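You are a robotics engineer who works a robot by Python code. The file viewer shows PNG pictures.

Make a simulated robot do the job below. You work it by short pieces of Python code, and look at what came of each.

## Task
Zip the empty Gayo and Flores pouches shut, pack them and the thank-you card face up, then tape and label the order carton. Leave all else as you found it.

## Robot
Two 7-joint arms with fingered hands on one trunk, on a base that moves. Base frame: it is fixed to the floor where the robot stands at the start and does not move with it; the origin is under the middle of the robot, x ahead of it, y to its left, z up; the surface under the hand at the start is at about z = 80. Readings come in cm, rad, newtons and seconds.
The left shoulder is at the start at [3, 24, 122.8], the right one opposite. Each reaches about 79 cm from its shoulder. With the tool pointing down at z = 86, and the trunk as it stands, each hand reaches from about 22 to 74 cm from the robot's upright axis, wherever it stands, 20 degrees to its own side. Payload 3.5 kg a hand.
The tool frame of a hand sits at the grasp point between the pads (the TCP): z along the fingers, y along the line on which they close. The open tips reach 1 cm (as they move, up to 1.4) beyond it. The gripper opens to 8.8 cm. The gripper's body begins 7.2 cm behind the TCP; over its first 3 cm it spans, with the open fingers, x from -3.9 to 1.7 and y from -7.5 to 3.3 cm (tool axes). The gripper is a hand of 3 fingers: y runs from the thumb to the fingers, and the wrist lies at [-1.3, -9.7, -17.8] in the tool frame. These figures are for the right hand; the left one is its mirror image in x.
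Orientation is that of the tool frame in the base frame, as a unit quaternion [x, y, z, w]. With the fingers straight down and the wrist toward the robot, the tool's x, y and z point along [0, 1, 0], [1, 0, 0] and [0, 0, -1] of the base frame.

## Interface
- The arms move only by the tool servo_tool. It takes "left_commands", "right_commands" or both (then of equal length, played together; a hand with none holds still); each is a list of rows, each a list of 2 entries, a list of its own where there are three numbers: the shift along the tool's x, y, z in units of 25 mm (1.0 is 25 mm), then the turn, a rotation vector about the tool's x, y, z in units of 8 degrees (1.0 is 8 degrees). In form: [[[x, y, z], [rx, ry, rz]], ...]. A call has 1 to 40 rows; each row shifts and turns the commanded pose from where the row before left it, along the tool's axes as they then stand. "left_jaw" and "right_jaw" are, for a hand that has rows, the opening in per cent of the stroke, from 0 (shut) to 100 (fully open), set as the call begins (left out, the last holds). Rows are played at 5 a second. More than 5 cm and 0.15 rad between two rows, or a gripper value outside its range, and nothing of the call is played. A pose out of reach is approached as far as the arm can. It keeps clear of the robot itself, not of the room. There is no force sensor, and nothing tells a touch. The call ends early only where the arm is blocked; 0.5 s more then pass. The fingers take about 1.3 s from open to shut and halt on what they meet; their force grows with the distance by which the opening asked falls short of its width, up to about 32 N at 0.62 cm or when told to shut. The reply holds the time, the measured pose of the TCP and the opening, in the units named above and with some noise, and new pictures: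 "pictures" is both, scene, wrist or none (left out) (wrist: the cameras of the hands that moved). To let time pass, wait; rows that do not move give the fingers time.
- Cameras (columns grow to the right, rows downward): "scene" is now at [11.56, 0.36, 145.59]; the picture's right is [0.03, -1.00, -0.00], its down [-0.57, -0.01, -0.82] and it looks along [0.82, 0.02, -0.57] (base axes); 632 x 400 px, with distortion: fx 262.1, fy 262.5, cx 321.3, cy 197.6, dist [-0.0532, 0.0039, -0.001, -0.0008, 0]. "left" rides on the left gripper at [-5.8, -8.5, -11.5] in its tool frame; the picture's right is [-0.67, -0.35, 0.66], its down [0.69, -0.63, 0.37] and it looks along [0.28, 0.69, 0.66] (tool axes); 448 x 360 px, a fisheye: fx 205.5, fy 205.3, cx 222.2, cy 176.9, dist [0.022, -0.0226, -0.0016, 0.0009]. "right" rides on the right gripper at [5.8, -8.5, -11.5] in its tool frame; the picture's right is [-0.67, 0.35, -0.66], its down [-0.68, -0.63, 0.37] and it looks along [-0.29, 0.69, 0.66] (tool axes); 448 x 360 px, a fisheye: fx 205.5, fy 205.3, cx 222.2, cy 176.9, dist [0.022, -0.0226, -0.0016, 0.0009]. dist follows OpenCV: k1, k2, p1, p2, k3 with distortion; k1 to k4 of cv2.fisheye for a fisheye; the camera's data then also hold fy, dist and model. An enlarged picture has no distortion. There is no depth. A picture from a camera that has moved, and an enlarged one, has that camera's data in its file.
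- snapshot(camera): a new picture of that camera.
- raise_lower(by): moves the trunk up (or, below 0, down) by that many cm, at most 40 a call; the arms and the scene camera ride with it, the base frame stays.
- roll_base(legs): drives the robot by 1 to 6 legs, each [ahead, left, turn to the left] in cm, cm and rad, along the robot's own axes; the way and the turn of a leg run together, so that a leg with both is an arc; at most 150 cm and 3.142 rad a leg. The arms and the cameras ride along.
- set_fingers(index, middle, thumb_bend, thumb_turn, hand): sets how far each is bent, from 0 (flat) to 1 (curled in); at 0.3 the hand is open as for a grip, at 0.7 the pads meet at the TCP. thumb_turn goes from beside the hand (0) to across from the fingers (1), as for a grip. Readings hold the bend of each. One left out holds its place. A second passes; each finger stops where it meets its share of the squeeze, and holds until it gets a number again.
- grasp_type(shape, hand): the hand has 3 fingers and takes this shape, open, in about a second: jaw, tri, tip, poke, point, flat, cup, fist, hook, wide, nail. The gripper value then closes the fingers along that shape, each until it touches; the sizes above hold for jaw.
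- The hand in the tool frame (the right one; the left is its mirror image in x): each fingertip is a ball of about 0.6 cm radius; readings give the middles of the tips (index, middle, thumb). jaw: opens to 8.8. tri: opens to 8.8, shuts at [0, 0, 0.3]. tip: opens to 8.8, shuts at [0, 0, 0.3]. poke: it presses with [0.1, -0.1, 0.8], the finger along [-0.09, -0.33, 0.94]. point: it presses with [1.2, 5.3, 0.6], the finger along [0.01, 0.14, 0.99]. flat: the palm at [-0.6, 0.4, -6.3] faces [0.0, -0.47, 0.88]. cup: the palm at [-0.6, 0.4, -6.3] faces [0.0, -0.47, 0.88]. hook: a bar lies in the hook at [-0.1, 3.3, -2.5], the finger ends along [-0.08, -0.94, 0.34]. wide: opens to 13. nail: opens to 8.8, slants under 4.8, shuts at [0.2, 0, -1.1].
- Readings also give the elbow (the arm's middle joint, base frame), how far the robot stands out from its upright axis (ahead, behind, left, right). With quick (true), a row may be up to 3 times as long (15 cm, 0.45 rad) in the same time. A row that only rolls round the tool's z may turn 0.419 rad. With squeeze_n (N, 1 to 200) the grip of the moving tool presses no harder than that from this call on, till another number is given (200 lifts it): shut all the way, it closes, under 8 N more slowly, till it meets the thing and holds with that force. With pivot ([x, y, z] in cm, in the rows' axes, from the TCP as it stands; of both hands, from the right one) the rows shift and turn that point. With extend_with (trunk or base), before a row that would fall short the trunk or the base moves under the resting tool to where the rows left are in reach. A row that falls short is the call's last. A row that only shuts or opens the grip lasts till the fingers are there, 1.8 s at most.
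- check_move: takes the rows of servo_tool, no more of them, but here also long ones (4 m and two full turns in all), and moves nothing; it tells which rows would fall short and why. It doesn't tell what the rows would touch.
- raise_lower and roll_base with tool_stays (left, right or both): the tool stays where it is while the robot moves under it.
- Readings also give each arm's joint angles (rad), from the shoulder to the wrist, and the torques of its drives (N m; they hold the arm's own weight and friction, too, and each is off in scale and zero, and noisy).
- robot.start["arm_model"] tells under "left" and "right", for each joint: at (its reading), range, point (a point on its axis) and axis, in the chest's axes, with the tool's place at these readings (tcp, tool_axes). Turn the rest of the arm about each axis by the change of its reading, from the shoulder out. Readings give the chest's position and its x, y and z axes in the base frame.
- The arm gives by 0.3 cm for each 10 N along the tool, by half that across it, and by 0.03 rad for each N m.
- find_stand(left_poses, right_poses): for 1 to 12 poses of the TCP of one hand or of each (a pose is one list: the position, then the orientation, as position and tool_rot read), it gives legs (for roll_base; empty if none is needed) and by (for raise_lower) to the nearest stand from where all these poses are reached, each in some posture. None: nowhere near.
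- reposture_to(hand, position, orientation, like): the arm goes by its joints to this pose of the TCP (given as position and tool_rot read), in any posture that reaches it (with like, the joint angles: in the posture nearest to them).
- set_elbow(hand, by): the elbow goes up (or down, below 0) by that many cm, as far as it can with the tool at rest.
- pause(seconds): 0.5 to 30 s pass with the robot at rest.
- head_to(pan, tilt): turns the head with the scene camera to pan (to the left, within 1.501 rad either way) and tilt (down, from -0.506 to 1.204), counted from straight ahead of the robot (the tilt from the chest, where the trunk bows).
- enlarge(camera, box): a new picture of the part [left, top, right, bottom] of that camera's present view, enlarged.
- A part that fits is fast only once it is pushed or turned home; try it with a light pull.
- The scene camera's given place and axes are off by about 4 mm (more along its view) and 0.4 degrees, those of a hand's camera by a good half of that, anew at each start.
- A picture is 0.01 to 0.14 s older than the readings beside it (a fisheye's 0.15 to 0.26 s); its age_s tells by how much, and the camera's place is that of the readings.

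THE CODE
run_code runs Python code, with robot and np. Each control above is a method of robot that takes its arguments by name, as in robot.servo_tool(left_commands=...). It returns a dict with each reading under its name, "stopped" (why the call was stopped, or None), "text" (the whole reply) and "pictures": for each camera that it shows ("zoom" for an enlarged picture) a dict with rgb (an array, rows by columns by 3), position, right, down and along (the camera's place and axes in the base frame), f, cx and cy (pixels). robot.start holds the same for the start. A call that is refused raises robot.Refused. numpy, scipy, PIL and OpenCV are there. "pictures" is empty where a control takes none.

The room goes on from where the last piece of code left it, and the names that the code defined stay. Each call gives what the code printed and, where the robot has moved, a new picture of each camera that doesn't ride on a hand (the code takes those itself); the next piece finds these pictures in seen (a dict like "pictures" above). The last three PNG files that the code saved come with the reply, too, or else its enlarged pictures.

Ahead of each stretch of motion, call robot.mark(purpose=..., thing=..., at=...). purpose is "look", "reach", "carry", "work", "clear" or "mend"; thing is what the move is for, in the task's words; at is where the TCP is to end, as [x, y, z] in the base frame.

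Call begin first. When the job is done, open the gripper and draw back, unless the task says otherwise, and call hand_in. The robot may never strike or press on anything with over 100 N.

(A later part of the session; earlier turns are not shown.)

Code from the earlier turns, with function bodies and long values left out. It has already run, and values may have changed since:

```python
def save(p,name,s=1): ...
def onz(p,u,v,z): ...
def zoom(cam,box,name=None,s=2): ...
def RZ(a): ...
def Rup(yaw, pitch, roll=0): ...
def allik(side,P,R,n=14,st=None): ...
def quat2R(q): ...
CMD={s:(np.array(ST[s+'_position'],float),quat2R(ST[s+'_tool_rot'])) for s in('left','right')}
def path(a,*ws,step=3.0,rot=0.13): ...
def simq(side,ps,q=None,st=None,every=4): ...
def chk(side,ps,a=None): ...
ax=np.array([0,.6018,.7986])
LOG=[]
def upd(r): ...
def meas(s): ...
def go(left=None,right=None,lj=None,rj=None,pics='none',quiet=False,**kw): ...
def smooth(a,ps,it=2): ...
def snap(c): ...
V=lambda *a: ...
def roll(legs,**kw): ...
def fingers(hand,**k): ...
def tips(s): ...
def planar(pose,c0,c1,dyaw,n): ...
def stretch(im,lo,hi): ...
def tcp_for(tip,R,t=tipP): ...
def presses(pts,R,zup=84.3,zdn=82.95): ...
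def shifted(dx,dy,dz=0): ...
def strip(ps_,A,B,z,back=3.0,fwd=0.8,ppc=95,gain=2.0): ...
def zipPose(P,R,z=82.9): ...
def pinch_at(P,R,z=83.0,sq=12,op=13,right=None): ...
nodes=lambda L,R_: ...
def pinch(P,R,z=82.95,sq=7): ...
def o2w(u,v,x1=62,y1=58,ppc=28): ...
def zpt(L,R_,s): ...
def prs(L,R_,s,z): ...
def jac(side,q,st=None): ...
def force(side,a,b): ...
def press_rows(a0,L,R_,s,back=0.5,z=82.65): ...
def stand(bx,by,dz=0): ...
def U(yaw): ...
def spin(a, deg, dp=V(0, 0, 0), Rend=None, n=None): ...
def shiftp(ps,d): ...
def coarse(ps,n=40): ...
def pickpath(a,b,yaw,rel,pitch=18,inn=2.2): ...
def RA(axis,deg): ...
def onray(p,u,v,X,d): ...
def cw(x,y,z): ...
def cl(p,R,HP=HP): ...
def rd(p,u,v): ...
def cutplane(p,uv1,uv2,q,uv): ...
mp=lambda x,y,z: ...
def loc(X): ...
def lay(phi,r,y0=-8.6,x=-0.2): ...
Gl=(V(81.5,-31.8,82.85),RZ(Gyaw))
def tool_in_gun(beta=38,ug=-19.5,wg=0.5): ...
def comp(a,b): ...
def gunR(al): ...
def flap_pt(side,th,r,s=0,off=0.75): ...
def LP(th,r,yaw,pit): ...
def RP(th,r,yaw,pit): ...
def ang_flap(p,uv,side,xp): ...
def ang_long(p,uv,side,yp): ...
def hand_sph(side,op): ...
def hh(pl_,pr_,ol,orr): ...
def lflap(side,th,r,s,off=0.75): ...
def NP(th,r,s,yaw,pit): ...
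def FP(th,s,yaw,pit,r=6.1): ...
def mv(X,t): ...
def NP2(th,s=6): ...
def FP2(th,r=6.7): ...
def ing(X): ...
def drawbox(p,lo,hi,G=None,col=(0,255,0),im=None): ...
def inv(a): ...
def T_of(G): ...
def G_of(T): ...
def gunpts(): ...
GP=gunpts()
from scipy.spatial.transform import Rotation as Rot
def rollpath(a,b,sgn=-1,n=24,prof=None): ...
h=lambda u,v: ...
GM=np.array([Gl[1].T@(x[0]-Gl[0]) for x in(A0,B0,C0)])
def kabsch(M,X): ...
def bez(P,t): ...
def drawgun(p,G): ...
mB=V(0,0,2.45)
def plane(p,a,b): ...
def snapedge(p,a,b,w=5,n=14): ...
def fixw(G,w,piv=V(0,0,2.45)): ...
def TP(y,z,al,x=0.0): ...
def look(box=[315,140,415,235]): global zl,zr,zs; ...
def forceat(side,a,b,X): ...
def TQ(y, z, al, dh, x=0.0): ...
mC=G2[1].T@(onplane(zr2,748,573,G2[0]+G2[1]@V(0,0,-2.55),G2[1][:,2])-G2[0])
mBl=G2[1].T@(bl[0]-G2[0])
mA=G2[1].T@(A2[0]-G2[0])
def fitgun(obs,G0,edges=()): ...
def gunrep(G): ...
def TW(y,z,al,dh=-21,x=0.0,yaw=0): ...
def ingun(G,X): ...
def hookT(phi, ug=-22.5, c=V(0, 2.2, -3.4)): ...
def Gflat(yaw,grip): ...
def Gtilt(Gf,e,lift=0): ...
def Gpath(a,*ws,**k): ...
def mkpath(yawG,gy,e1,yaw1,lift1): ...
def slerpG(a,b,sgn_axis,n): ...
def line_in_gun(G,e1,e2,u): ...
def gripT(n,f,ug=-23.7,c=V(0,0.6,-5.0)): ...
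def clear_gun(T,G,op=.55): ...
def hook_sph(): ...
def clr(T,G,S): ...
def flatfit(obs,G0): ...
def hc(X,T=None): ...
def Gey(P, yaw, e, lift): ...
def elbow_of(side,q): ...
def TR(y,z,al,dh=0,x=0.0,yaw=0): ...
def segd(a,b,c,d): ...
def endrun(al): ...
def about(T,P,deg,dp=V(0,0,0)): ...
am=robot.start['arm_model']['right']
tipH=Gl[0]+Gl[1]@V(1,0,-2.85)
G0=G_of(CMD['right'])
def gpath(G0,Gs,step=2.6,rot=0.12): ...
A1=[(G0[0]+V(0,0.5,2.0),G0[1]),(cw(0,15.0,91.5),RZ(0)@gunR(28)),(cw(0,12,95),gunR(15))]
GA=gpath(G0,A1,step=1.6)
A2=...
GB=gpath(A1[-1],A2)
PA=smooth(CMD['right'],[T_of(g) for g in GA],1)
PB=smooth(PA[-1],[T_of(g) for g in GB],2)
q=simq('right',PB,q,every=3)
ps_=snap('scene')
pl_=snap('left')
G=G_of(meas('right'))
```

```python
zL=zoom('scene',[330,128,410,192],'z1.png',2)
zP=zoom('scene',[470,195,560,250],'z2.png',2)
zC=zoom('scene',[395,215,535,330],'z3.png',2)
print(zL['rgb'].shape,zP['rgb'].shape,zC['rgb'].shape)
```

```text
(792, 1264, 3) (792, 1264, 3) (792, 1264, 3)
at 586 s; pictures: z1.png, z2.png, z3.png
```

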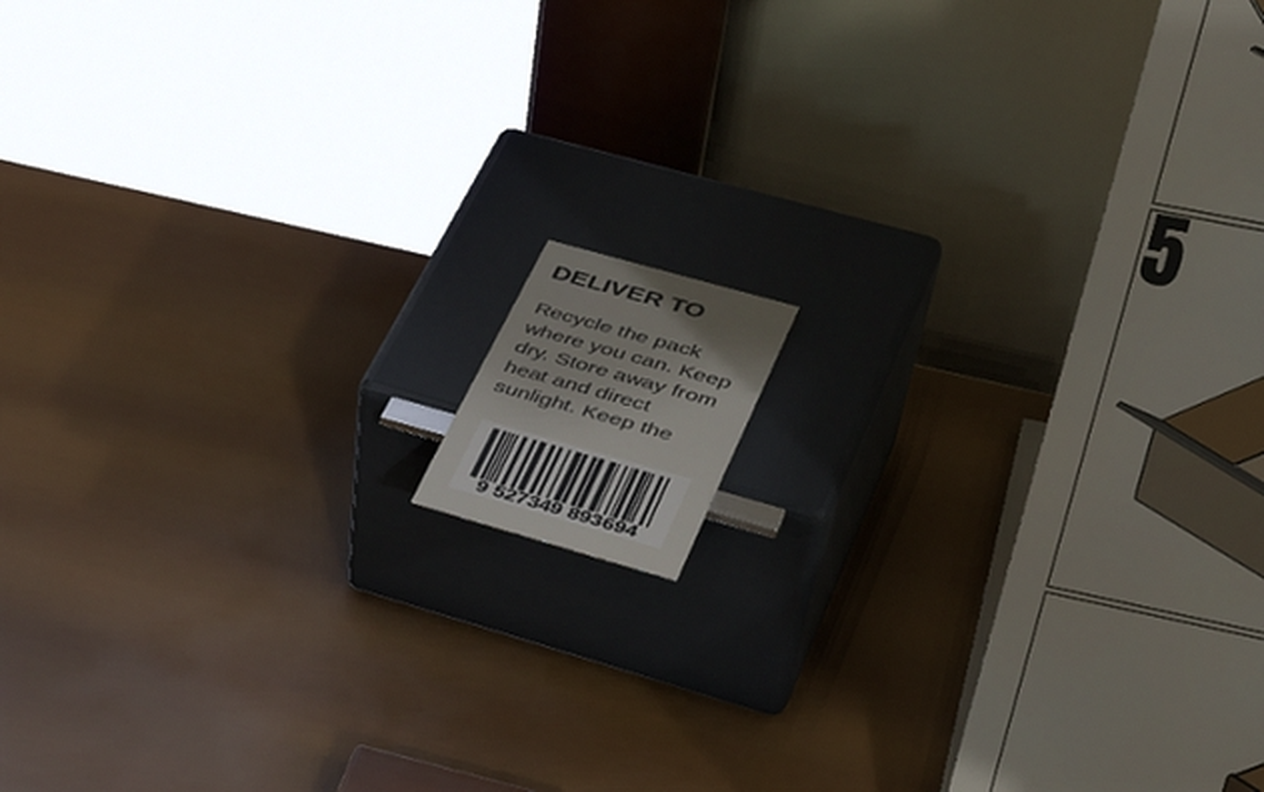

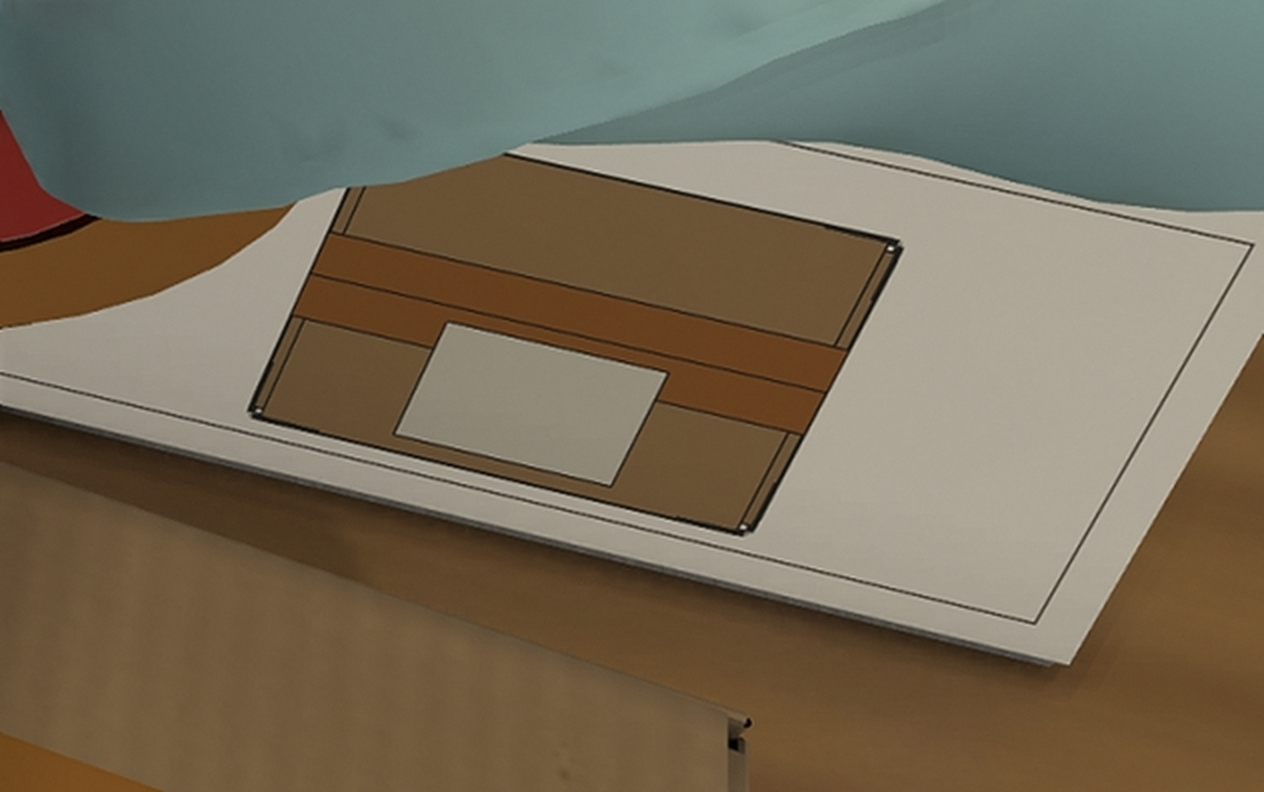

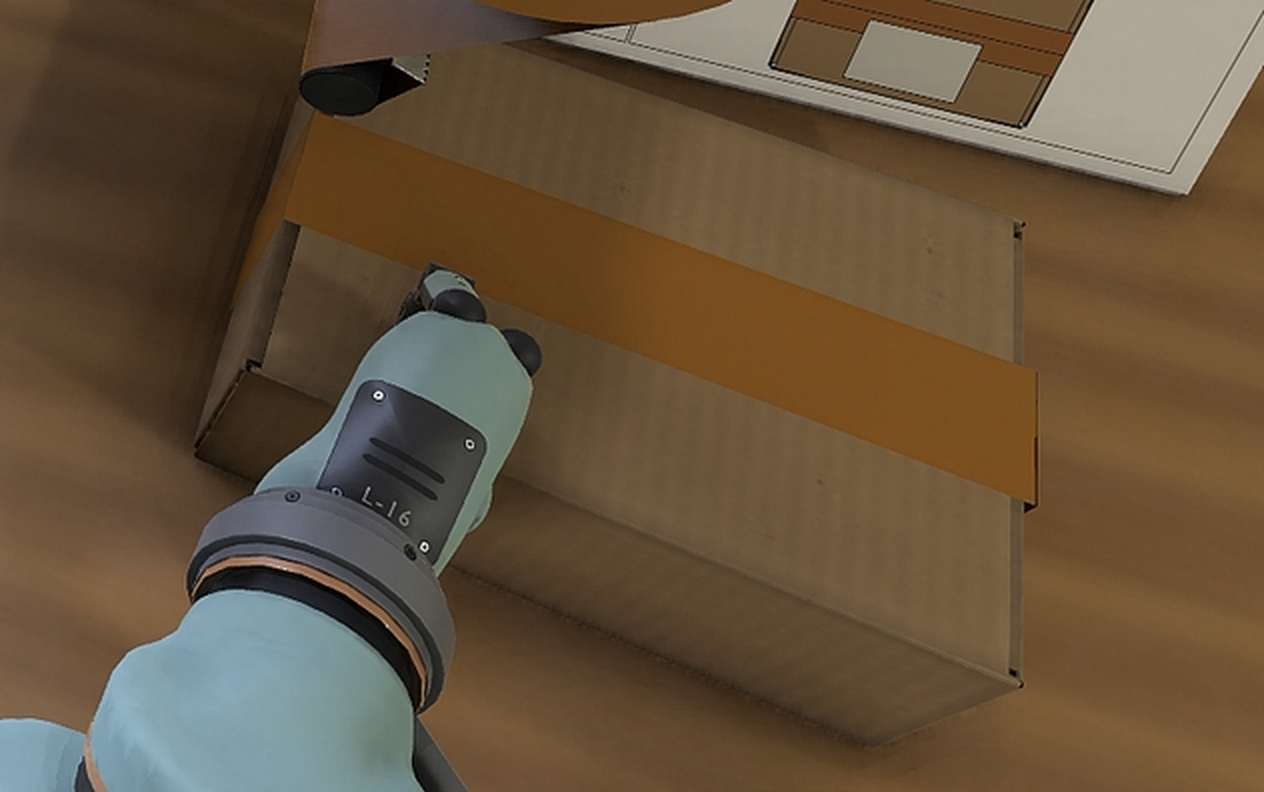

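```python
for i,l in enumerate(LOG):
    if l['time_s']<260 and 'left_position' in l:
        R=quat2R(l['left_tool_rot'])
        print(i,l['time_s'],l['left_position'],l['left_shape'],l['left_width'],'z',np.round(R[:,2],2),'y',np.round(R[:,1],2),l['left_fingertips'] if l['left_width']<0.6 else '')
for z_ in (87,87.5,88):
    X=np.array([onz(zL,u,v,z_) for u,v in [(411,501),(678,581),(800,306),(547,239)]]); print(z_,X.round(2).tolist(),np.linalg.norm(X-np.roll(X,1,0),axis=1).round(2))
print('printer foot',onz(zL,351,586,80),onz(zL,783,714,80))
```

```text
61, 46.72, 83.44] jaw 1.31 z [-0.93  0.13 -0.34] y [ 0.33 -0.05 -0.94] 
27 103.4 [61.57, 46.47, 83.52] jaw 2.37 z [-0.93  0.13 -0.34] y [ 0.34 -0.04 -0.94] 
28 109.0 [63.79, 46.47, 83.32] jaw 2.24 z [-0.82  0.12 -0.55] y [ 0.55 -0.07 -0.83] 
29 114.6 [64.26, 47.93, 86.89] jaw 2.3 z [-0.76  0.11 -0.64] y [ 0.64 -0.08 -0.77] 
30 116.4 [64.27, 47.91, 86.88] jaw 2.3 z [-0.76  0.11 -0.64] y [ 0.63 -0.08 -0.77] 
31 120.5 [64.27, 47.88, 86.88] jaw 2.3 z [-0.76  0.11 -0.64] y [ 0.63 -0.08 -0.77] 
32 126.2 [64.27, 47.89, 86.88] jaw 2.3 z [-0.76  0.11 -0.64] y [ 0.63 -0.08 -0.77] 
33 127.7 [64.26, 47.89, 86.89] jaw 2.3 z [-0.76  0.11 -0.64] y [ 0.64 -0.08 -0.77] 
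34 133.3 [60.06, 51.19, 83.19] jaw 1.48 z [-0.93 -0.1  -0.36] y [ 0.35  0.04 -0.93] 
35 138.2 [60.07, 51.21, 83.19] jaw 1.47 z [-0.93 -0.1  -0.36] y [ 0.36  0.04 -0.93] 
36 140.3 [56.75, 50.75, 83.16] jaw 1.48 z [-0.93 -0.06 -0.36] y [ 0.36  0.03 -0.93] 
37 141.5 [56.77, 50.73, 83.17] jaw 1.48 z [-0.93 -0.07 -0.36] y [ 0.36  0.03 -0.93] 
38 142.2 [56.75, 51.01, 83.22] jaw 1.48 z [-0.93 -0.07 -0.36] y [ 0.36  0.03 -0.93] 
39 143.3 [56.76, 51.01, 83.22] jaw 0.0 z [-0.93 -0.07 -0.36] y [ 0.36  0.03 -0.93] [[-0.5, 0.35, 0.51], [0.93, 0.15, 0.49], [0.03, -0.81, 0.36]]
40 144.6 [56.75, 51.01, 83.22] jaw 1.17 z [-0.93 -0.07 -0.36] y [ 0.36  0.03 -0.93] 
41 145.4 [56.75, 51.01, 83.22] jaw 1.17 z [-0.93 -0.07 -0.36] y [ 0.36  0.03 -0.93] 
42 146.3 [56.77, 51.02, 83.21] jaw 1.24 z [-0.93 -0.07 -0.36] y [ 0.36  0.03 -0.93] 
43 148.4 [56.78, 51.01, 83.21] jaw 1.23 z [-0.93 -0.07 -0.36] y [ 0.36  0.03 -0.93] 
44 148.9 [56.77, 51.01, 83.2] jaw 1.23 z [-0.93 -0.07 -0.36] y [ 0.36  0.03 -0.93] 
45 149.9 [56.74, 51.01, 83.21] jaw 1.23 z [-0.93 -0.07 -0.36] y [ 0.36  0.03 -0.93] 
46 150.8 [56.78, 51.01, 83.2] jaw 1.23 z [-0.93 -0.07 -0.36] y [ 0.36  0.03 -0.93] 
47 151.9 [56.77, 51.01, 83.2] jaw 1.23 z [-0.93 -0.07 -0.36] y [ 0.36  0.03 -0.93] 
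48 153.0 [56.72, 50.98, 83.23] jaw 1.23 z [-0.93 -0.07 -0.36] y [ 0.36  0.03 -0.93] 
49 155.2 [56.77, 51.01, 83.21] jaw 1.23 z [-0.93 -0.07 -0.36] y [ 0.36  0.03 -0.93] 
50 156.5 [57.42, 51.2, 83.19] jaw 1.23 z [-0.93  0.03 -0.36] y [ 0.35 -0.01 -0.93] 
51 157.6 [57.45, 51.21, 83.18] jaw 0.0 z [-0.93  0.03 -0.36] y [ 0.35 -0.01 -0.93] [[-0.58, 0.3, 0.41], [1.07, 0.21, 0.38], [0.2, -0.58, 0.39]]
52 158.8 [57.44, 51.2, 83.19] jaw 1.33 z [-0.93  0.03 -0.36] y [ 0.36 -0.01 -0.93] 
53 159.9 [57.27, 49.23, 83.23] jaw 1.32 z [-0.93  0.03 -0.36] y [ 0.36 -0.01 -0.93] 
54 160.5 [56.96, 49.23, 83.27] jaw 1.32 z [-0.93  0.03 -0.36] y [ 0.35 -0.01 -0.93] 
55 161.6 [56.99, 49.22, 83.28] jaw 0.02 z [-0.93  0.03 -0.36] y [ 0.35 -0.01 -0.93] [[-0.58, 0.18, 0.32], [1.02, 0.08, 0.36], [0.34, -0.8, 0.44]]
56 162.6 [56.97, 49.22, 83.28] jaw 1.35 z [-0.93  0.03 -0.36] y [ 0.35 -0.01 -0.93] 
57 163.5 [56.84, 47.52, 83.17] jaw 1.32 z [-0.93  0.03 -0.36] y [ 0.36 -0.01 -0.93] 
58 164.6 [56.87, 47.56, 83.18] jaw 0.01 z [-0.93  0.03 -0.36] y [ 0.35 -0.01 -0.93] [[-0.68, 0.37, 0.39], [1.1, 0.31, 0.48], [-0.02, -0.65, 0.41]]
59 165.6 [56.85, 47.56, 83.18] jaw 1.54 z [-0.93  0.03 -0.36] y [ 0.35 -0.01 -0.93] 
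60 166.5 [56.87, 45.75, 83.07] jaw 1.54 z [-0.93  0.03 -0.35] y [ 0.35 -0.01 -0.94] 
61 167.3 [56.85, 45.68, 83.25] jaw 1.63 z [-0.93  0.03 -0.36] y [ 0.36 -0.01 -0.93] 
62 168.6 [56.86, 45.65, 83.22] jaw 0.01 z [-0.93  0.03 -0.35] y [ 0.35 -0.01 -0.94] [[-0.6, 0.27, 0.25], [0.97, 0.02, 0.36], [-0.01, -0.78, 0.28]]
63 169.6 [56.84, 45.66, 83.23] jaw 1.42 z [-0.93  0.03 -0.36] y [ 0.36 -0.01 -0.93] 
64 170.5 [56.69, 43.98, 83.13] jaw 1.44 z [-0.93  0.03 -0.36] y [ 0.35 -0.01 -0.93] 
65 171.6 [56.72, 44.01, 83.15] jaw 0.0 z [-0.93  0.03 -0.35] y [ 0.35 -0.01 -0.94] [[-0.66, 0.24, 0.49], [0.94, 0.37, 0.52], [0.1, -0.74, 0.4]]
66 172.7 [56.7, 44.02, 83.16] jaw 1.36 z [-0.93  0.03 -0.35] y [ 0.35 -0.01 -0.94] 
67 173.4 [56.68, 42.3, 83.12] jaw 1.36 z [-0.93  0.03 -0.36] y [ 0.36 -0.01 -0.93] 
68 174.7 [56.68, 42.3, 83.08] jaw 0.02 z [-0.94  0.03 -0.35] y [ 0.35 -0.01 -0.94] [[-0.55, 0.26, 0.41], [1.0, 0.02, 0.5], [0.0, -0.73, 0.42]]
69 175.8 [56.65, 42.29, 83.11] jaw 1.21 z [-0.93  0.03 -0.35] y [ 0.35 -0.01 -0.94] 
70 179.9 [56.67, 42.26, 83.15] jaw 1.21 z [-0.93  0.04 -0.36] y [ 0.36 -0.01 -0.93] 
71 181.6 [57.59, 37.44, 83.24] jaw 1.29 z [-0.92 -0.16 -0.36] y [ 0.35  0.07 -0.93] 
72 182.3 [57.41, 37.96, 83.16] jaw 1.29 z [-0.92 -0.16 -0.36] y [ 0.35  0.07 -0.93] 
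73 183.4 [57.36, 38.0, 83.16] jaw 0.0 z [-0.92 -0.16 -0.36] y [ 0.35  0.07 -0.93] [[-0.58, 0.5, 0.39], [0.87, 0.3, 0.57], [0.05, -0.69, 0.39]]
74 184.5 [57.41, 37.93, 83.19] jaw 1.46 z [-0.92 -0.16 -0.36] y [ 0.35  0.07 -0.93] 
75 185.5 [57.37, 36.1, 83.13] jaw 1.4 z [-0.92 -0.16 -0.36] y [ 0.35  0.07 -0.93] 
76 186.6 [57.39, 36.12, 83.14] jaw 0.0 z [-0.92 -0.16 -0.36] y [ 0.35  0.07 -0.93] [[-0.59, 0.15, 0.31], [0.88, 0.12, 0.37], [0.02, -0.57, 0.45]]
77 187.6 [57.37, 36.1, 83.14] jaw 1.21 z [-0.92 -0.16 -0.36] y [ 0.35  0.07 -0.93] 
78 188.4 [57.66, 34.28, 83.23] jaw 1.23 z [-0.92 -0.16 -0.36] y [ 0.35  0.07 -0.93] 
79 189.5 [57.65, 34.3, 83.22] jaw 0.01 z [-0.92 -0.16 -0.35] y [ 0.35  0.06 -0.94] [[-0.56, 0.31, 0.38], [1.09, 0.33, 0.5], [0.13, -0.72, 0.36]]
80 190.5 [57.63, 34.3, 83.22] jaw 1.47 z [-0.92 -0.16 -0.36] y [ 0.35  0.07 -0.93] 
81 191.5 [58.03, 32.7, 83.26] jaw 1.43 z [-0.9  -0.24 -0.35] y [ 0.34  0.1  -0.93] 
82 192.6 [58.15, 33.06, 83.15] jaw 1.44 z [-0.89 -0.29 -0.36] y [ 0.34  0.12 -0.93] 
83 193.7 [58.16, 33.09, 83.18] jaw 0.01 z [-0.89 -0.29 -0.36] y [ 0.34  0.11 -0.93] [[-0.58, 0.58, 0.46], [0.94, 0.13, 0.58], [0.05, -0.65, 0.42]]
84 194.7 [58.15, 33.08, 83.18] jaw 1.33 z [-0.89 -0.29 -0.36] y [ 0.34  0.11 -0.93] 
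85 195.5 [58.25, 31.38, 83.19] jaw 1.32 z [-0.89 -0.28 -0.36] y [ 0.34  0.12 -0.93] 
86 196.7 [58.26, 31.42, 83.19] jaw 0.04 z [-0.89 -0.28 -0.36] y [ 0.34  0.12 -0.93] [[-0.54, 0.38, 0.44], [0.9, 0.05, 0.53], [0.06, -0.65, 0.42]]
87 197.7 [58.24, 31.4, 83.19] jaw 1.26 z [-0.89 -0.28 -0.37] y [ 0.35  0.12 -0.93] 
88 198.6 [58.35, 29.5, 83.11] jaw 1.21 z [-0.89 -0.29 -0.36] y [ 0.34  0.12 -0.93] 
89 199.8 [58.36, 29.51, 83.11] jaw 0.01 z [-0.89 -0.29 -0.36] y [ 0.34  0.12 -0.93] [[-0.52, 0.29, 0.47], [0.95, 0.23, 0.4], [0.33, -0.73, 0.4]]
90 200.8 [58.34, 29.5, 83.12] jaw 1.34 z [-0.89 -0.29 -0.36] y [ 0.34  0.12 -0.93] 
91 205.0 [58.36, 29.52, 83.09] jaw 1.27 z [-0.89 -0.29 -0.36] y [ 0.34  0.11 -0.93] 
92 208.0 [56.91, 31.63, 88.77] jaw 4.48 z [-0.5  -0.09 -0.86] y [ 0.85  0.15 -0.5 ] 
93 212.5 [51.86, 36.47, 83.77] jaw 4.32 z [-0.01 -0.   -1.  ] y [ 0.97  0.22 -0.01] 
94 218.2 [52.52, 34.28, 85.21] jaw 4.32 z [-0.02 -0.01 -1.  ] y [ 0.97  0.23 -0.02] 
95 221.5 [52.04, 32.38, 85.14] jaw 4.4 z [-0.03 -0.01 -1.  ] y [ 1.    0.08 -0.03] 
96 223.9 [53.25, 29.04, 84.99] jaw 4.36 z [-0.02 -0.01 -1.  ] y [ 0.97  0.23 -0.02] 
97 225.9 [52.47, 29.04, 84.76] jaw 4.46 z [-0.02 -0.01 -1.  ] y [ 0.97  0.22 -0.02] 
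98 230.7 [51.13, 42.39, 85.13] jaw 4.16 z [-0.03 -0.01 -1.  ] y [ 1.    0.06 -0.03] 
99 235.0 [51.11, 47.81, 84.94] jaw 4.43 z [-0.02 -0.01 -1.  ] y [ 0.99  0.13 -0.02] 
100 238.7 [50.5, 50.48, 87.79] jaw 4.43 z [-0.02 -0.01 -1.  ] y [ 0.99  0.13 -0.02] 
101 246.3 [34.3, 42.14, 82.65] jaw 1.79 z [ 0.78  0.55 -0.31] y [-0.25 -0.18 -0.95] 
102 247.8 [37.78, 44.56, 82.86] jaw 1.54 z [ 0.78  0.53 -0.33] y [-0.27 -0.19 -0.94] 
103 248.9 [38.57, 44.92, 82.58] jaw 0.0 z [ 0.78  0.54 -0.31] y [-0.26 -0.18 -0.95] [[-0.54, 0.37, 0.39], [0.88, 0.07, 0.51], [-0.11, -0.85, 0.41]]
104 256.0 [50.46, 34.13, 100.53] jaw 0.0 z [ 0.98 -0.08 -0.17] y [-0.17  0.02 -0.98] [[-0.65, 0.57, 0.38], [1.02, -0.14, 0.47], [-0.26, -0.38, 0.28]]
87 [[76.71, 37.56, 87.0], [76.85, 30.86, 87.0], [87.18, 31.13, 87.0], [86.98, 37.85, 87.0]] [10.27  6.7  10.34  6.72]
87.5 [[76.24, 37.41, 87.5], [76.37, 30.77, 87.5], [86.62, 31.04, 87.5], [86.42, 37.7, 87.5]] [10.18  6.64 10.25  6.66]
88 [[75.77, 37.26, 88.0], [75.9, 30.68, 88.0], [86.06, 30.94, 88.0], [85.86, 37.55, 88.0]] [10.09  6.58 10.16  6.6 ]
printer foot [79.7  39.97 80.  ] [80.12 28.2  80.  ]
at 586 s; pictures: none, as the robot has not moved
```

```python
for i,l in enumerate(LOG):
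    if 104<=i<135 and 'left_position' in l:
        R=quat2R(l['left_tool_rot']); R2=quat2R(l['right_tool_rot'])
        print(i,l['time_s'],l['left_position'],l['left_shape'],l['left_width'],'z',np.round(R[:,2],2),'y',np.round(R[:,1],2),l['left_fingertips'] if l['left_width']<0.6 else '',np.round(l['left_joint angles'],1))
        print('      R',l['right_position'],l['right_shape'],l['right_width'],np.round(R2[:,2],2),l['right_fingertips'] if l['right_width']<0.6 else '')
print(LOG[103]['text'])
print('block',[onz(zL,u,v,z_).round(1) for u,v,z_ in [(358,746,82),(358,746,82.5),(358,746,83)]])
```

```text
104 256.0 [50.46, 34.13, 100.53] jaw 0.0 z [ 0.98 -0.08 -0.17] y [-0.17  0.02 -0.98] [[-0.65, 0.57, 0.38], [1.02, -0.14, 0.47], [-0.26, -0.38, 0.28]] [ 1.2  1.3 -1.6  2.5  0.8 -1.4 -1. ]
      R [45.51, -28.83, 100.48] fingers 6.08 [ 0.1  -0.03 -0.99] 
105 269.0 [59.15, -0.88, 102.89] jaw 0.0 z [ 0.88 -0.47  0.01] y [ 0.07  0.11 -0.99] [[-0.45, 0.53, 0.34], [1.1, -0.21, 0.25], [-0.09, -0.38, 0.28]] [ 1.5  0.3 -1.6  1.7  0.8 -1.4 -1.3]
      R [45.5, -28.87, 100.46] fingers 6.08 [ 0.1  -0.03 -0.99] 
106 281.8 [58.56, 4.17, 90.92] jaw 0.0 z [ 0.9   0.03 -0.43] y [-0.4   0.39 -0.83] [[-0.43, 0.37, 0.42], [1.1, -0.21, 0.25], [-0.12, -0.18, 0.17]] [ 1.4 -0.  -1.6  1.1  1.4 -1.8 -1.3]
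      R [45.47, -28.88, 100.53] fingers 6.08 [ 0.1  -0.03 -0.99] 
107 287.8 [58.22, 7.38, 87.59] jaw 0.0 z [ 0.74  0.06 -0.67] y [-0.61  0.49 -0.62] [[-0.43, 0.37, 0.42], [1.1, -0.21, 0.25], [-0.12, -0.18, 0.17]] [ 1.4 -0.  -1.5  1.   1.6 -1.9 -1.6]
      R [45.47, -28.86, 100.54] fingers 6.08 [ 0.1  -0.03 -0.99] 
108 288.8 [58.23, 7.37, 87.61] jaw 1.92 z [ 0.74  0.06 -0.67] y [-0.61  0.49 -0.62]  [ 1.4 -0.  -1.5  1.   1.6 -1.9 -1.6]
      R [45.47, -28.88, 100.54] fingers 6.08 [ 0.1  -0.03 -0.99] 
109 291.1 [56.3, 12.24, 96.64] jaw 1.94 z [ 0.84 -0.03 -0.54] y [-0.52  0.22 -0.83]  [ 1.4  0.4 -1.4  1.7  1.6 -1.9 -1.1]
      R [45.46, -28.86, 100.54] fingers 6.08 [ 0.1  -0.03 -0.99] 
110 294.6 [35.76, 26.82, 82.26] jaw 1.53 z [ 0.7   0.59 -0.41] y [-0.32 -0.26 -0.91]  [ 1.2  0.4 -2.   2.1  1.4 -2.1  0.4]
      R [45.47, -28.87, 100.54] fingers 6.08 [ 0.1  -0.03 -0.99] 
111 297.5 [38.77, 30.24, 83.01] jaw 1.42 z [ 0.7   0.59 -0.41] y [-0.32 -0.26 -0.91]  [ 1.2  0.6 -2.   2.1  1.3 -2.   0.3]
      R [45.45, -28.88, 100.54] fingers 6.08 [ 0.1  -0.02 -0.99] 
112 298.7 [38.77, 30.25, 83.0] jaw 0.0 z [ 0.7   0.59 -0.41] y [-0.32 -0.26 -0.91] [[-0.52, 0.07, 0.26], [1.02, 0.23, 0.37], [0.2, -1.04, 0.32]] [ 1.2  0.6 -2.   2.1  1.3 -2.   0.3]
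      R [45.46, -28.87, 100.54] fingers 6.08 [ 0.1  -0.03 -0.99] 
113 302.5 [55.29, 27.17, 109.04] jaw 0.0 z [ 0.98 -0.   -0.18] y [-0.18 -0.   -0.98] [[-0.52, 0.07, 0.26], [0.91, 0.17, 0.46], [0.2, -1.04, 0.32]] [ 1.7  1.1 -1.6  2.3  1.3 -1.6 -0.9]
      R [45.47, -28.85, 100.55] fingers 6.08 [ 0.1  -0.03 -0.99] 
114 311.8 [58.65, 0.36, 103.71] jaw 0.0 z [ 0.32 -0.93 -0.15] y [ 0.05  0.18 -0.98] [[-0.44, -0.15, 0.25], [0.99, 0.2, 0.52], [0.39, -1.13, 0.42]] [ 1.6  0.6 -1.6  1.7  1.4 -0.5 -2.7]
      R [45.48, -28.87, 100.54] fingers 6.08 [ 0.1  -0.03 -0.99] 
115 324.4 [57.92, 8.27, 87.94] jaw 0.0 z [ 0.27 -0.49 -0.83] y [-0.07  0.85 -0.53] [[-0.57, 0.29, 0.32], [0.97, 0.03, 0.38], [0.18, -0.88, 0.37]] [ 1.7  0.2 -1.9  1.3  1.9 -1.2 -2.8]
      R [45.47, -28.86, 100.55] fingers 6.08 [ 0.1  -0.02 -0.99] 
116 325.6 [57.97, 8.28, 87.97] jaw 1.99 z [ 0.27 -0.49 -0.83] y [-0.07  0.85 -0.53]  [ 1.7  0.2 -1.9  1.3  1.9 -1.2 -2.8]
      R [45.47, -28.87, 100.54] fingers 6.08 [ 0.1  -0.03 -0.99] 
117 327.9 [56.85, 14.27, 97.98] jaw 1.99 z [ 0.43 -0.63 -0.65] y [-0.19  0.64 -0.74]  [ 1.8  0.7 -1.9  1.8  1.8 -1.  -2.5]
      R [45.44, -28.84, 100.56] fingers 6.08 [ 0.1  -0.03 -0.99] 
118 331.3 [65.28, 33.35, 82.27] jaw 1.99 z [ 0.7   0.09 -0.71] y [-0.7  -0.1  -0.71]  [ 1.5  0.6 -2.1  1.2  2.  -0.8 -1.9]
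      R [45.5, -28.85, 100.55] fingers 6.08 [ 0.1  -0.03 -0.99] 
119 332.6 [69.37, 33.95, 82.23] jaw 1.99 z [ 0.7   0.1  -0.71] y [-0.7 -0.1 -0.7]  [ 1.4  0.5 -1.9  0.9  2.1 -1.  -2.1]
      R [45.48, -28.88, 100.53] fingers 6.08 [ 0.1  -0.03 -0.99] 
120 333.9 [69.19, 33.97, 82.2] jaw 0.51 z [ 0.7   0.1  -0.71] y [-0.7 -0.1 -0.7] [[-0.51, 0.79, 0.26], [0.98, 0.69, 0.38], [-0.07, -0.71, 0.27]] [ 1.4  0.5 -2.   0.9  2.1 -1.  -2.1]
      R [45.45, -28.85, 100.55] fingers 6.08 [ 0.1  -0.03 -0.99] 
121 337.3 [60.97, 25.13, 99.89] jaw 0.34 z [ 0.72 -0.41 -0.56] y [-0.48  0.28 -0.83] [[-0.49, 0.51, 0.16], [0.84, 0.56, 0.23], [-0.07, -0.64, 0.19]] [ 1.9  0.9 -2.1  1.8  1.8 -0.8 -2.2]
      R [45.48, -28.86, 100.54] fingers 6.08 [ 0.1  -0.03 -0.99] 
122 340.8 [58.13, 3.23, 83.65] jaw 0.34 z [ 0.25 -0.71 -0.66] y [-0.22  0.62 -0.76] [[-0.49, 0.51, 0.16], [0.84, 0.56, 0.23], [-0.07, -0.64, 0.19]] [ 1.5  0.2 -1.8  1.1  1.9 -1.  -3. ]
      R [45.47, -28.88, 100.52] fingers 6.08 [ 0.1  -0.02 -0.99] 
123 342.2 [58.13, 3.23, 83.66] jaw 1.76 z [ 0.25 -0.71 -0.66] y [-0.22  0.62 -0.76]  [ 1.5  0.2 -1.8  1.1  1.9 -1.  -3. ]
      R [45.47, -28.87, 100.54] fingers 6.08 [ 0.1  -0.03 -0.99] 
124 344.5 [56.75, 6.63, 94.7] jaw 1.7 z [ 0.37 -0.52 -0.77] y [-0.44  0.63 -0.64]  [ 1.7  0.4 -1.7  1.4  2.1 -1.3 -2.4]
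      R [45.46, -28.89, 100.52] fingers 6.08 [ 0.1  -0.02 -0.99] 
125 352.0 [57.79, 18.57, 91.83] jaw 4.76 z [ 0.35 -0.65 -0.67] y [-0.31  0.59 -0.74]  [ 1.6  0.7 -1.7  1.8  1.7 -1.1 -2.4]
      R [57.37, -18.77, 86.01] jaw 8.65 [ 0.27  0.51 -0.82] 
126 354.1 [58.67, 11.69, 95.79] jaw 4.95 z [ 0.29 -0.54 -0.79] y [-0.37  0.7  -0.61]  [ 1.7  0.4 -1.7  1.6  2.1 -1.3 -2.4]
      R [57.02, -12.98, 91.63] jaw 8.51 [ 0.19  0.44 -0.88] 
127 357.2 [59.31, 4.93, 90.35] jaw 4.91 z [ 0.22 -0.41 -0.89] y [-0.42  0.78 -0.46]  [ 1.7 -0.  -1.7  1.   2.3 -1.6 -2.5]
      R [56.67, -8.76, 87.04] jaw 8.42 [ 0.12  0.36 -0.92] 
128 358.3 [59.34, 4.77, 88.68] jaw 4.87 z [ 0.19 -0.36 -0.91] y [-0.43  0.81 -0.4 ]  [ 1.6 -0.1 -1.7  0.8  2.3 -1.7 -2.6]
      R [56.85, -8.81, 85.87] jaw 8.41 [ 0.11  0.33 -0.94] 
129 359.4 [59.31, 5.49, 86.56] jaw 4.89 z [ 0.17 -0.31 -0.94] y [-0.44  0.82 -0.35]  [ 1.5 -0.2 -1.6  0.6  2.2 -1.8 -2.6]
      R [56.94, -9.71, 84.38] jaw 8.48 [ 0.08  0.24 -0.97] 
130 361.6 [59.13, 5.71, 94.57] jaw 4.94 z [ 0.26 -0.49 -0.83] y [-0.39  0.73 -0.56]  [ 1.6  0.2 -1.6  1.2  2.1 -1.6 -2.4]
      R [56.92, -9.67, 91.19] jaw 8.59 [ 0.1   0.29 -0.95] 
131 365.3 [45.38, 0.94, 91.55] jaw 3.24 z [ 0.54 -0.54 -0.64] y [-0.46  0.46 -0.76]  [ 1.7  0.  -1.7  1.7  1.6 -1.2 -1.4]
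      R [72.2, -1.47, 91.93] jaw 6.76 [ 0.  0. -1.] 
132 367.2 [51.73, 1.87, 96.11] jaw 4.16 z [ 0.5  -0.55 -0.66] y [-0.46  0.48 -0.75]  [ 1.7  0.2 -1.6  1.6  1.8 -1.3 -1.7]
      R [64.36, -2.39, 94.8] jaw 6.85 [ 0.01  0.   -1.  ] 
133 372.0 [48.84, 9.68, 95.59] jaw 2.17 z [ 0.6  -0.49 -0.63] y [-0.51  0.37 -0.77]  [ 1.7  0.4 -1.7  2.   1.6 -1.2 -1.4]
      R [63.53, 1.27, 96.91] jaw 8.22 [ 0.02  0.05 -1.  ] 
134 377.3 [49.68, 5.38, 95.86] jaw 2.01 z [ 0.61 -0.49 -0.63] y [-0.5   0.38 -0.78]  [ 1.8  0.2 -1.7  1.8  1.6 -1.3 -1.4]
      R [68.33, -2.82, 94.66] jaw 8.11 [ 0.02  0.04 -1.  ] 
time_s: 248.9
left_position: [38.57, 44.92, 82.58]
left_tool_rot: [0.718, -0.375, 0.272, -0.52]
left_width: 0.0
left_shape: jaw
left_bend: [0.68, 0.71, 0.7, 1.0]
left_fingertips: [[-0.54, 0.37, 0.39], [0.88, 0.07, 0.51], [-0.11, -0.85, 0.41]]
left_joint angles: [0.747, 1.14, -1.709, 2.267, 0.667, -1.801, -0.248]
left_joint torques: [5.19, 4.02, 3.7, 3.31, -0.17, -0.37, -0.04]
left_elbow: [26.58, 60.43, 112.8]
right_position: [45.48, -28.82, 100.49]
right_tool_rot: [0.791, 0.609, 0.031, 0.04]
right_width: 6.08
right_shape: fingers
right_bend: [0.31, 0.3, 0.51, 1.0]
right_fingertips: [[0.5, 4.84, 0.28], [-0.89, 4.95, 0.34], [0.03, -2.86, 0.18]]
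right_joint angles: [-0.237, 1.286, 0.201, 2.335, 1.134, -1.429, 1.356]
right_joint torques: [4.08, 8.94, 4.73, 1.74, -0.39, 0.08, 0.12]
right_elbow: [9.29, -41.13, 114.66]
left joints allow a turn about the tool's z of: [1.92, -3.491]
trunk travel left (down, up): [-30.5, 14.9]
robot x, y, heading: [8.23, 12.17, -0.001]
stands out: [43.2, 26.4, 55.3, 60.6]
chest position: [7.0, 11.89, 122.93]
chest axes: [[0.9981, 0.0011, -0.0615], [-0.001, 1.0, 0.0005], [0.0615, -0.0005, 0.9981]]
head pan, tilt: [0.25, 0.85]
block [array([73. , 37.1, 82. ]), array([72.6, 37. , 82.5]), array([72.2, 36.9, 83. ])]
at 586 s; pictures: none, as the robot has not moved
```

```python
a=CMD['left']
L1=path(a,(a[0]+V(0,0,1.5),a[1],0.8),(a[0]+V(-0.5,0.5,4),a[1],1.3),(a[0]+V(-1,2,6),a[1],1.5))
Rl=Rup(0,22,0); Pl=V(68.5,34,92)
L2=spin(L1[-1],168,Pl-L1[-1][0],Rl,n=len(PB)-len(L1))
L2=[(p+V(-3,0,3)*np.sin(np.pi*(k+1)/len(L2)),R) for k,(p,R) in enumerate(L2)]
PL=L1+L2
print(len(L1),len(PL),len(PB))
simq('left',PL,every=3)
S=hand_sph('left',0.2)
for i in range(0,len(PL),3):
    X=PL[i][0]+S[:,:3]@PL[i][1].T; G=G_of(PB[i]); Y=G[0]+GP@G[1].T
    print(i,'low',(X[:,2]-S[:,3]).min().round(1),'xmax',(X[:,0]+S[:,3]).max().round(1),'hh',hh(PL[i],PB[i],0.2,0.3),'gun',(np.linalg.norm(X[:,None]-Y[None],axis=2)-S[:,3:4]).min().round(1))
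chk('left',PL);chk('right',PB)
```

```text
6 34 34
0 [53.65  8.87 89.6 ] [ 0.17 -0.02 -1.02  1.76 -0.67 -1.27  1.45] 0.0
3 [53.15  9.37 92.85] [ 0.16 -0.03 -1.01  1.88 -0.61 -1.33  1.35] 0.0
6 [52.88 11.69 95.08] [ 0.17 -0.   -0.99  2.01 -0.48 -1.42  1.17] 0.0
9 [53.62 14.17 95.74] [ 0.24  0.03 -0.95  2.07 -0.27 -1.58  0.84] 0.0
12 [54.49 16.65 96.26] [ 0.32  0.07 -0.91  2.1  -0.06 -1.73  0.56] 0.0
15 [55.61 19.13 96.54] [ 0.4   0.13 -0.88  2.12  0.14 -1.86  0.3 ] 0.0
18 [57.03 21.61 96.51] [ 0.47  0.21 -0.85  2.12  0.34 -1.95  0.07] 0.0
21 [58.78 24.09 96.15] [ 0.55  0.32 -0.84  2.1   0.54 -1.99 -0.16] 0.0
24 [60.87 26.56 95.46] [ 0.63  0.45 -0.86  2.07  0.71 -1.95 -0.42] 0.0
27 [63.23 29.04 94.48] [ 0.72  0.58 -0.91  2.01  0.85 -1.85 -0.72] 0.0
30 [65.81 31.52 93.3 ] [ 0.79  0.69 -0.96  1.93  0.95 -1.72 -1.09] 0.0
33 [68.5 34.  92. ] [ 0.86  0.77 -1.01  1.81  1.06 -1.59 -1.52] 0.0
0 low 87.9 xmax 56.5 hh (19.3, (13, 13)) gun 2.4
3 low 91.1 xmax 56.0 hh (17.0, (13, 13)) gun 1.0
6 low 93.4 xmax 55.8 hh (17.3, (12, 13)) gun 6.1
9 low 94.3 xmax 56.5 hh (17.8, (13, 13)) gun 11.8
12 low 95.1 xmax 57.2 hh (19.7, (13, 13)) gun 17.9
15 low 95.3 xmax 58.0 hh (22.5, (13, 13)) gun 24.0
18 low 94.9 xmax 59.1 hh (26.4, (13, 13)) gun 30.3
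21 low 94.0 xmax 60.6 hh (32.0, (13, 13)) gun 36.4
24 low 92.4 xmax 62.4 hh (37.3, (13, 13)) gun 40.1
27 low 90.7 xmax 64.4 hh (43.5, (13, 13)) gun 45.0
30 low 89.3 xmax 67.0 hh (47.3, (13, 13)) gun 48.7
33 low 88.1 xmax 69.9 hh (49.9, (13, 13)) gun 52.6
every row is in reach
left fingertips at the last pose, as now bent (base frame): [[68.7, 34.6, 91.7], [68.6, 33.1, 91.6], [68.3, 33.9, 91.3]]
every row is in reach
right fingertips at the last pose, as now bent (base frame): [[60.8, -36.6, 103.7], [62.0, -35.6, 102.3], [55.4, -34.5, 99.7]]
at 588 s; pictures: scene
```

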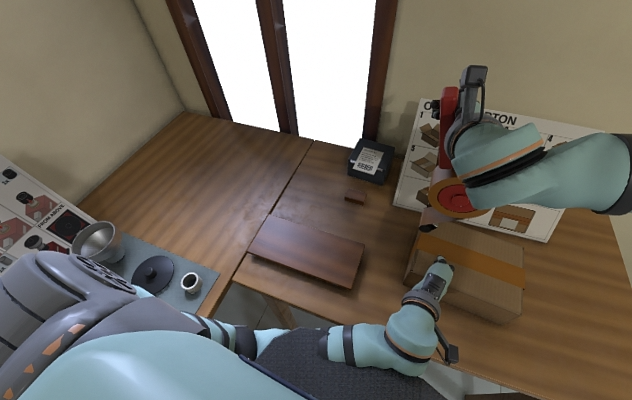

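```python
robot.mark(purpose='carry',thing='tape gun',at=[float(x) for x in T_of(Gl)[0]])
r=robot.head_to(pan=-0.5,tilt=0.85); upd(r)
p=r['pictures']['scene']; save(drawgun(p,Gl),'s.png',2)
```

```text
at 590 s; pictures: scene, s.png
```

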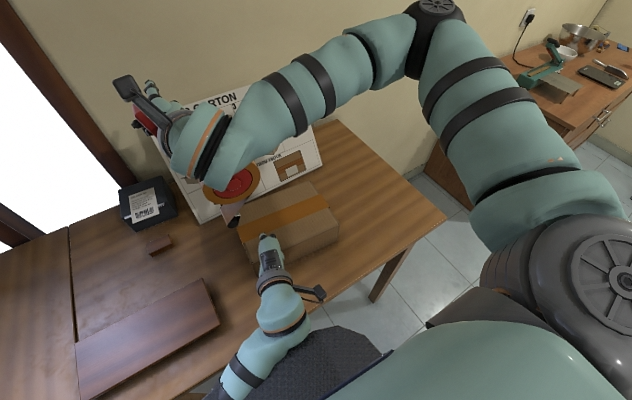

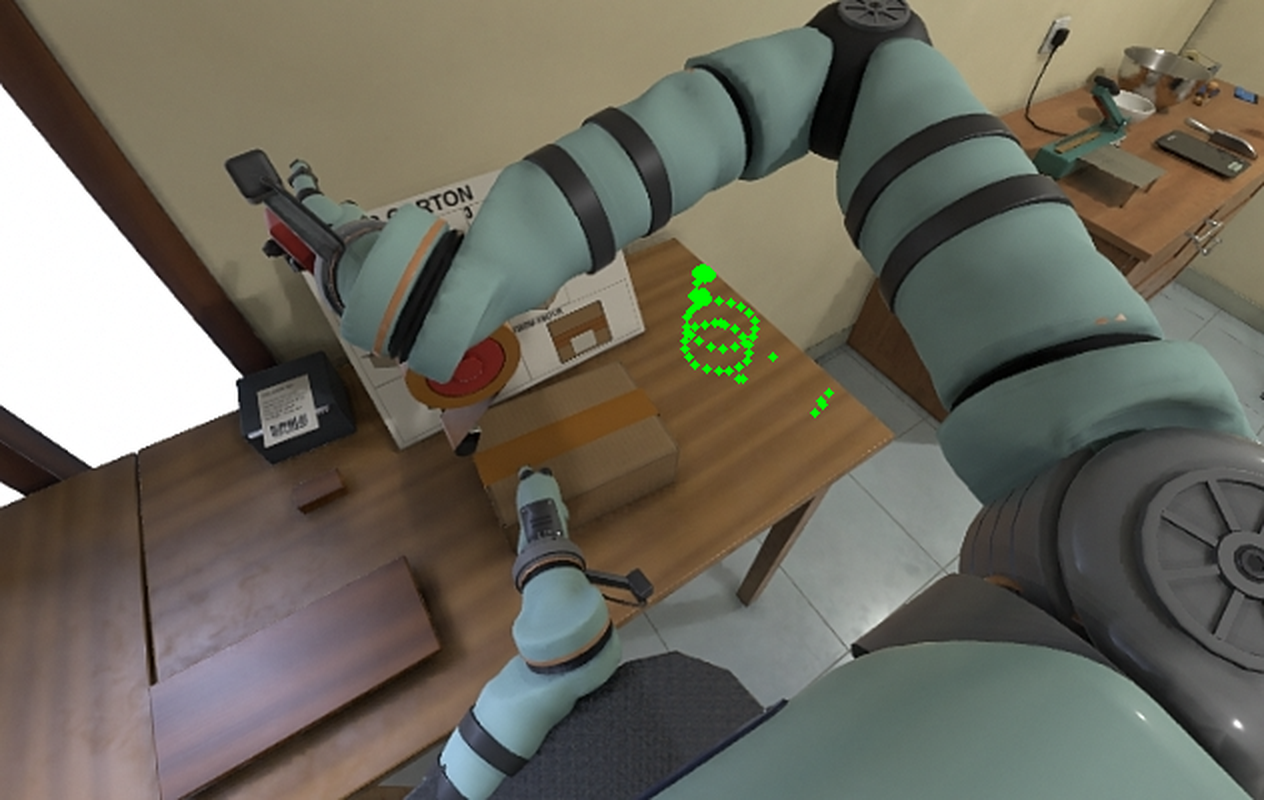

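```python
A2=[(cw(0.5,0,96.5),RZ(-15)@gunR(5)),Gey(V(60.5,-14,0),130,88,14.5),Gey(V(65,-24,0),85,75,12),Gey(V(74,-29,0),45,57,8.5),Gey(V(80,-31,0),18,44,5)]
GB=gpath(G_of(CMD['right']),A2)
PB=smooth(CMD['right'],[T_of(g) for g in GB],2)
PL2=[CMD['left']]*6+PL
print(len(PB),len(PL2))
m=99
for i in range(len(PB)):
    X=PL2[i][0]+S[:,:3]@PL2[i][1].T; G=G_of(PB[i]); Y=G[0]+GP@G[1].T
    m=min(m,(np.linalg.norm(X[:,None]-Y[None],axis=2)-S[:,3:4]).min())
print('min gun-left',m)
r=go(left=PL2,right=PB)
ps_=snap('scene'); pr_=snap('right'); pl_=snap('left')
G=G_of(meas('right'))
save(drawgun(ps_,G),'s.png',2); save(pl_,'l.png',2); save(drawgun(pr_,G),'r.png',2)
```

```text
34 40
min gun-left 1.33355846772338
t 601.2 stopped: None
  left [68.51 34.01 91.97] err [ 0.01  0.01 -0.03] rot [-0.36  0.08  0.25] w 0.01 q [ 0.9   0.8  -1.06  1.83  1.06 -1.56 -1.47]
  right [ 60.97 -37.87 102.64] err [-0.33 -0.01  0.27] rot [-0.28  0.17 -0.59] w 5.53 q [ 1.36  1.22 -1.54  1.23  2.08 -2.15 -0.82]
at 601 s; pictures: scene, s.png, l.png, r.png
```

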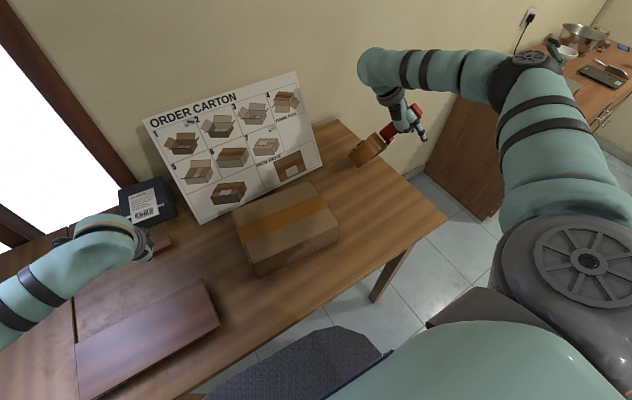

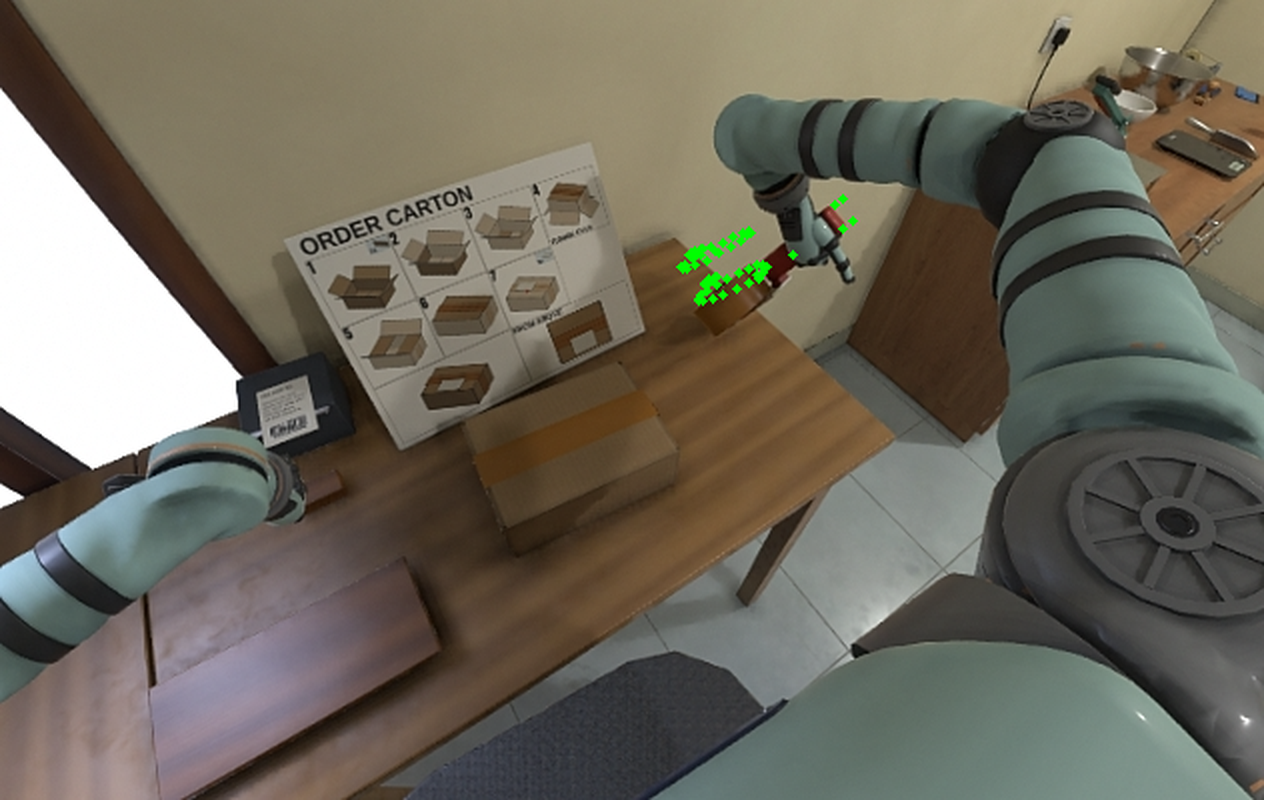

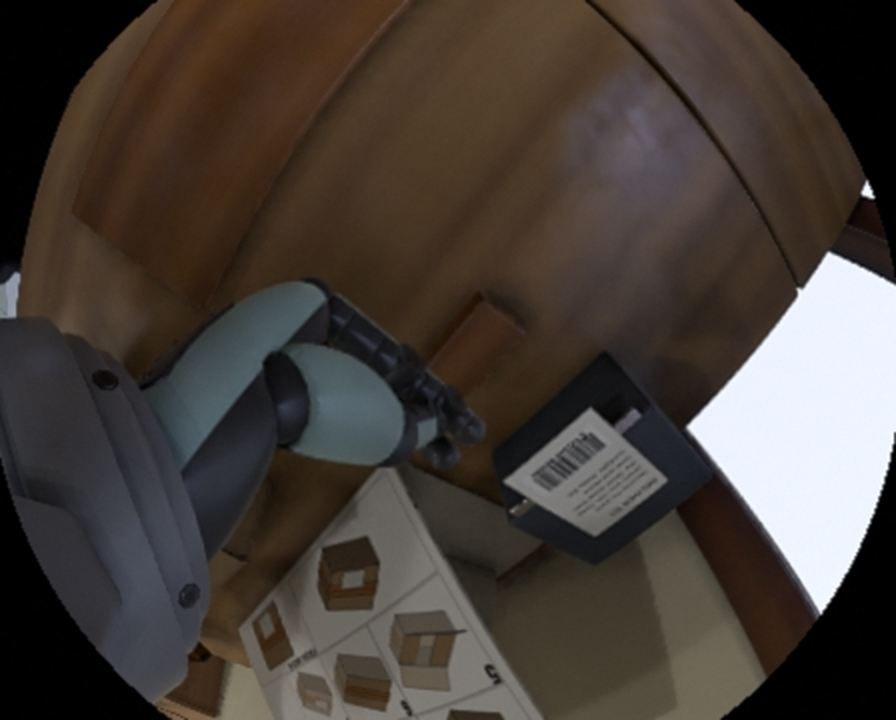

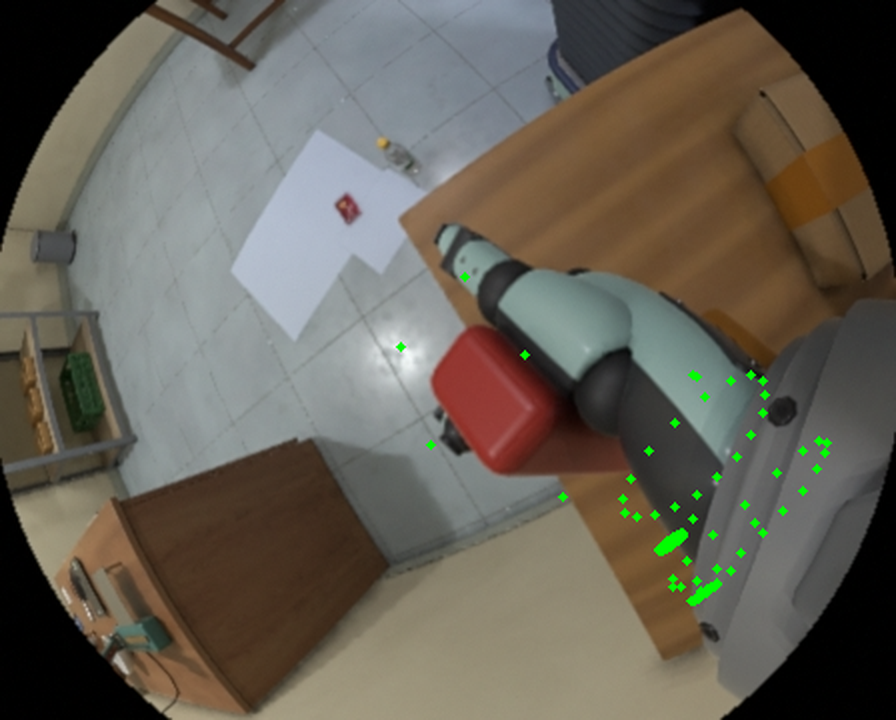

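```python
zG=zoom('scene',[330,80,450,190],'z.png',2)
save(pr_,'r.png',2)
print(mA,mB,mC,mBl)
pl_=snap('left')
print(GM)
```

```text
[-10.43   6.     2.59] [0.   0.   2.45] [-18.19   7.51  -2.55] [-1.13  2.54  2.18]
[[-10.8    6.05   2.62]
 [ -0.1   -0.21   2.33]
 [-18.9    7.9   -2.07]]
at 604 s; pictures: z.png, r.png
```

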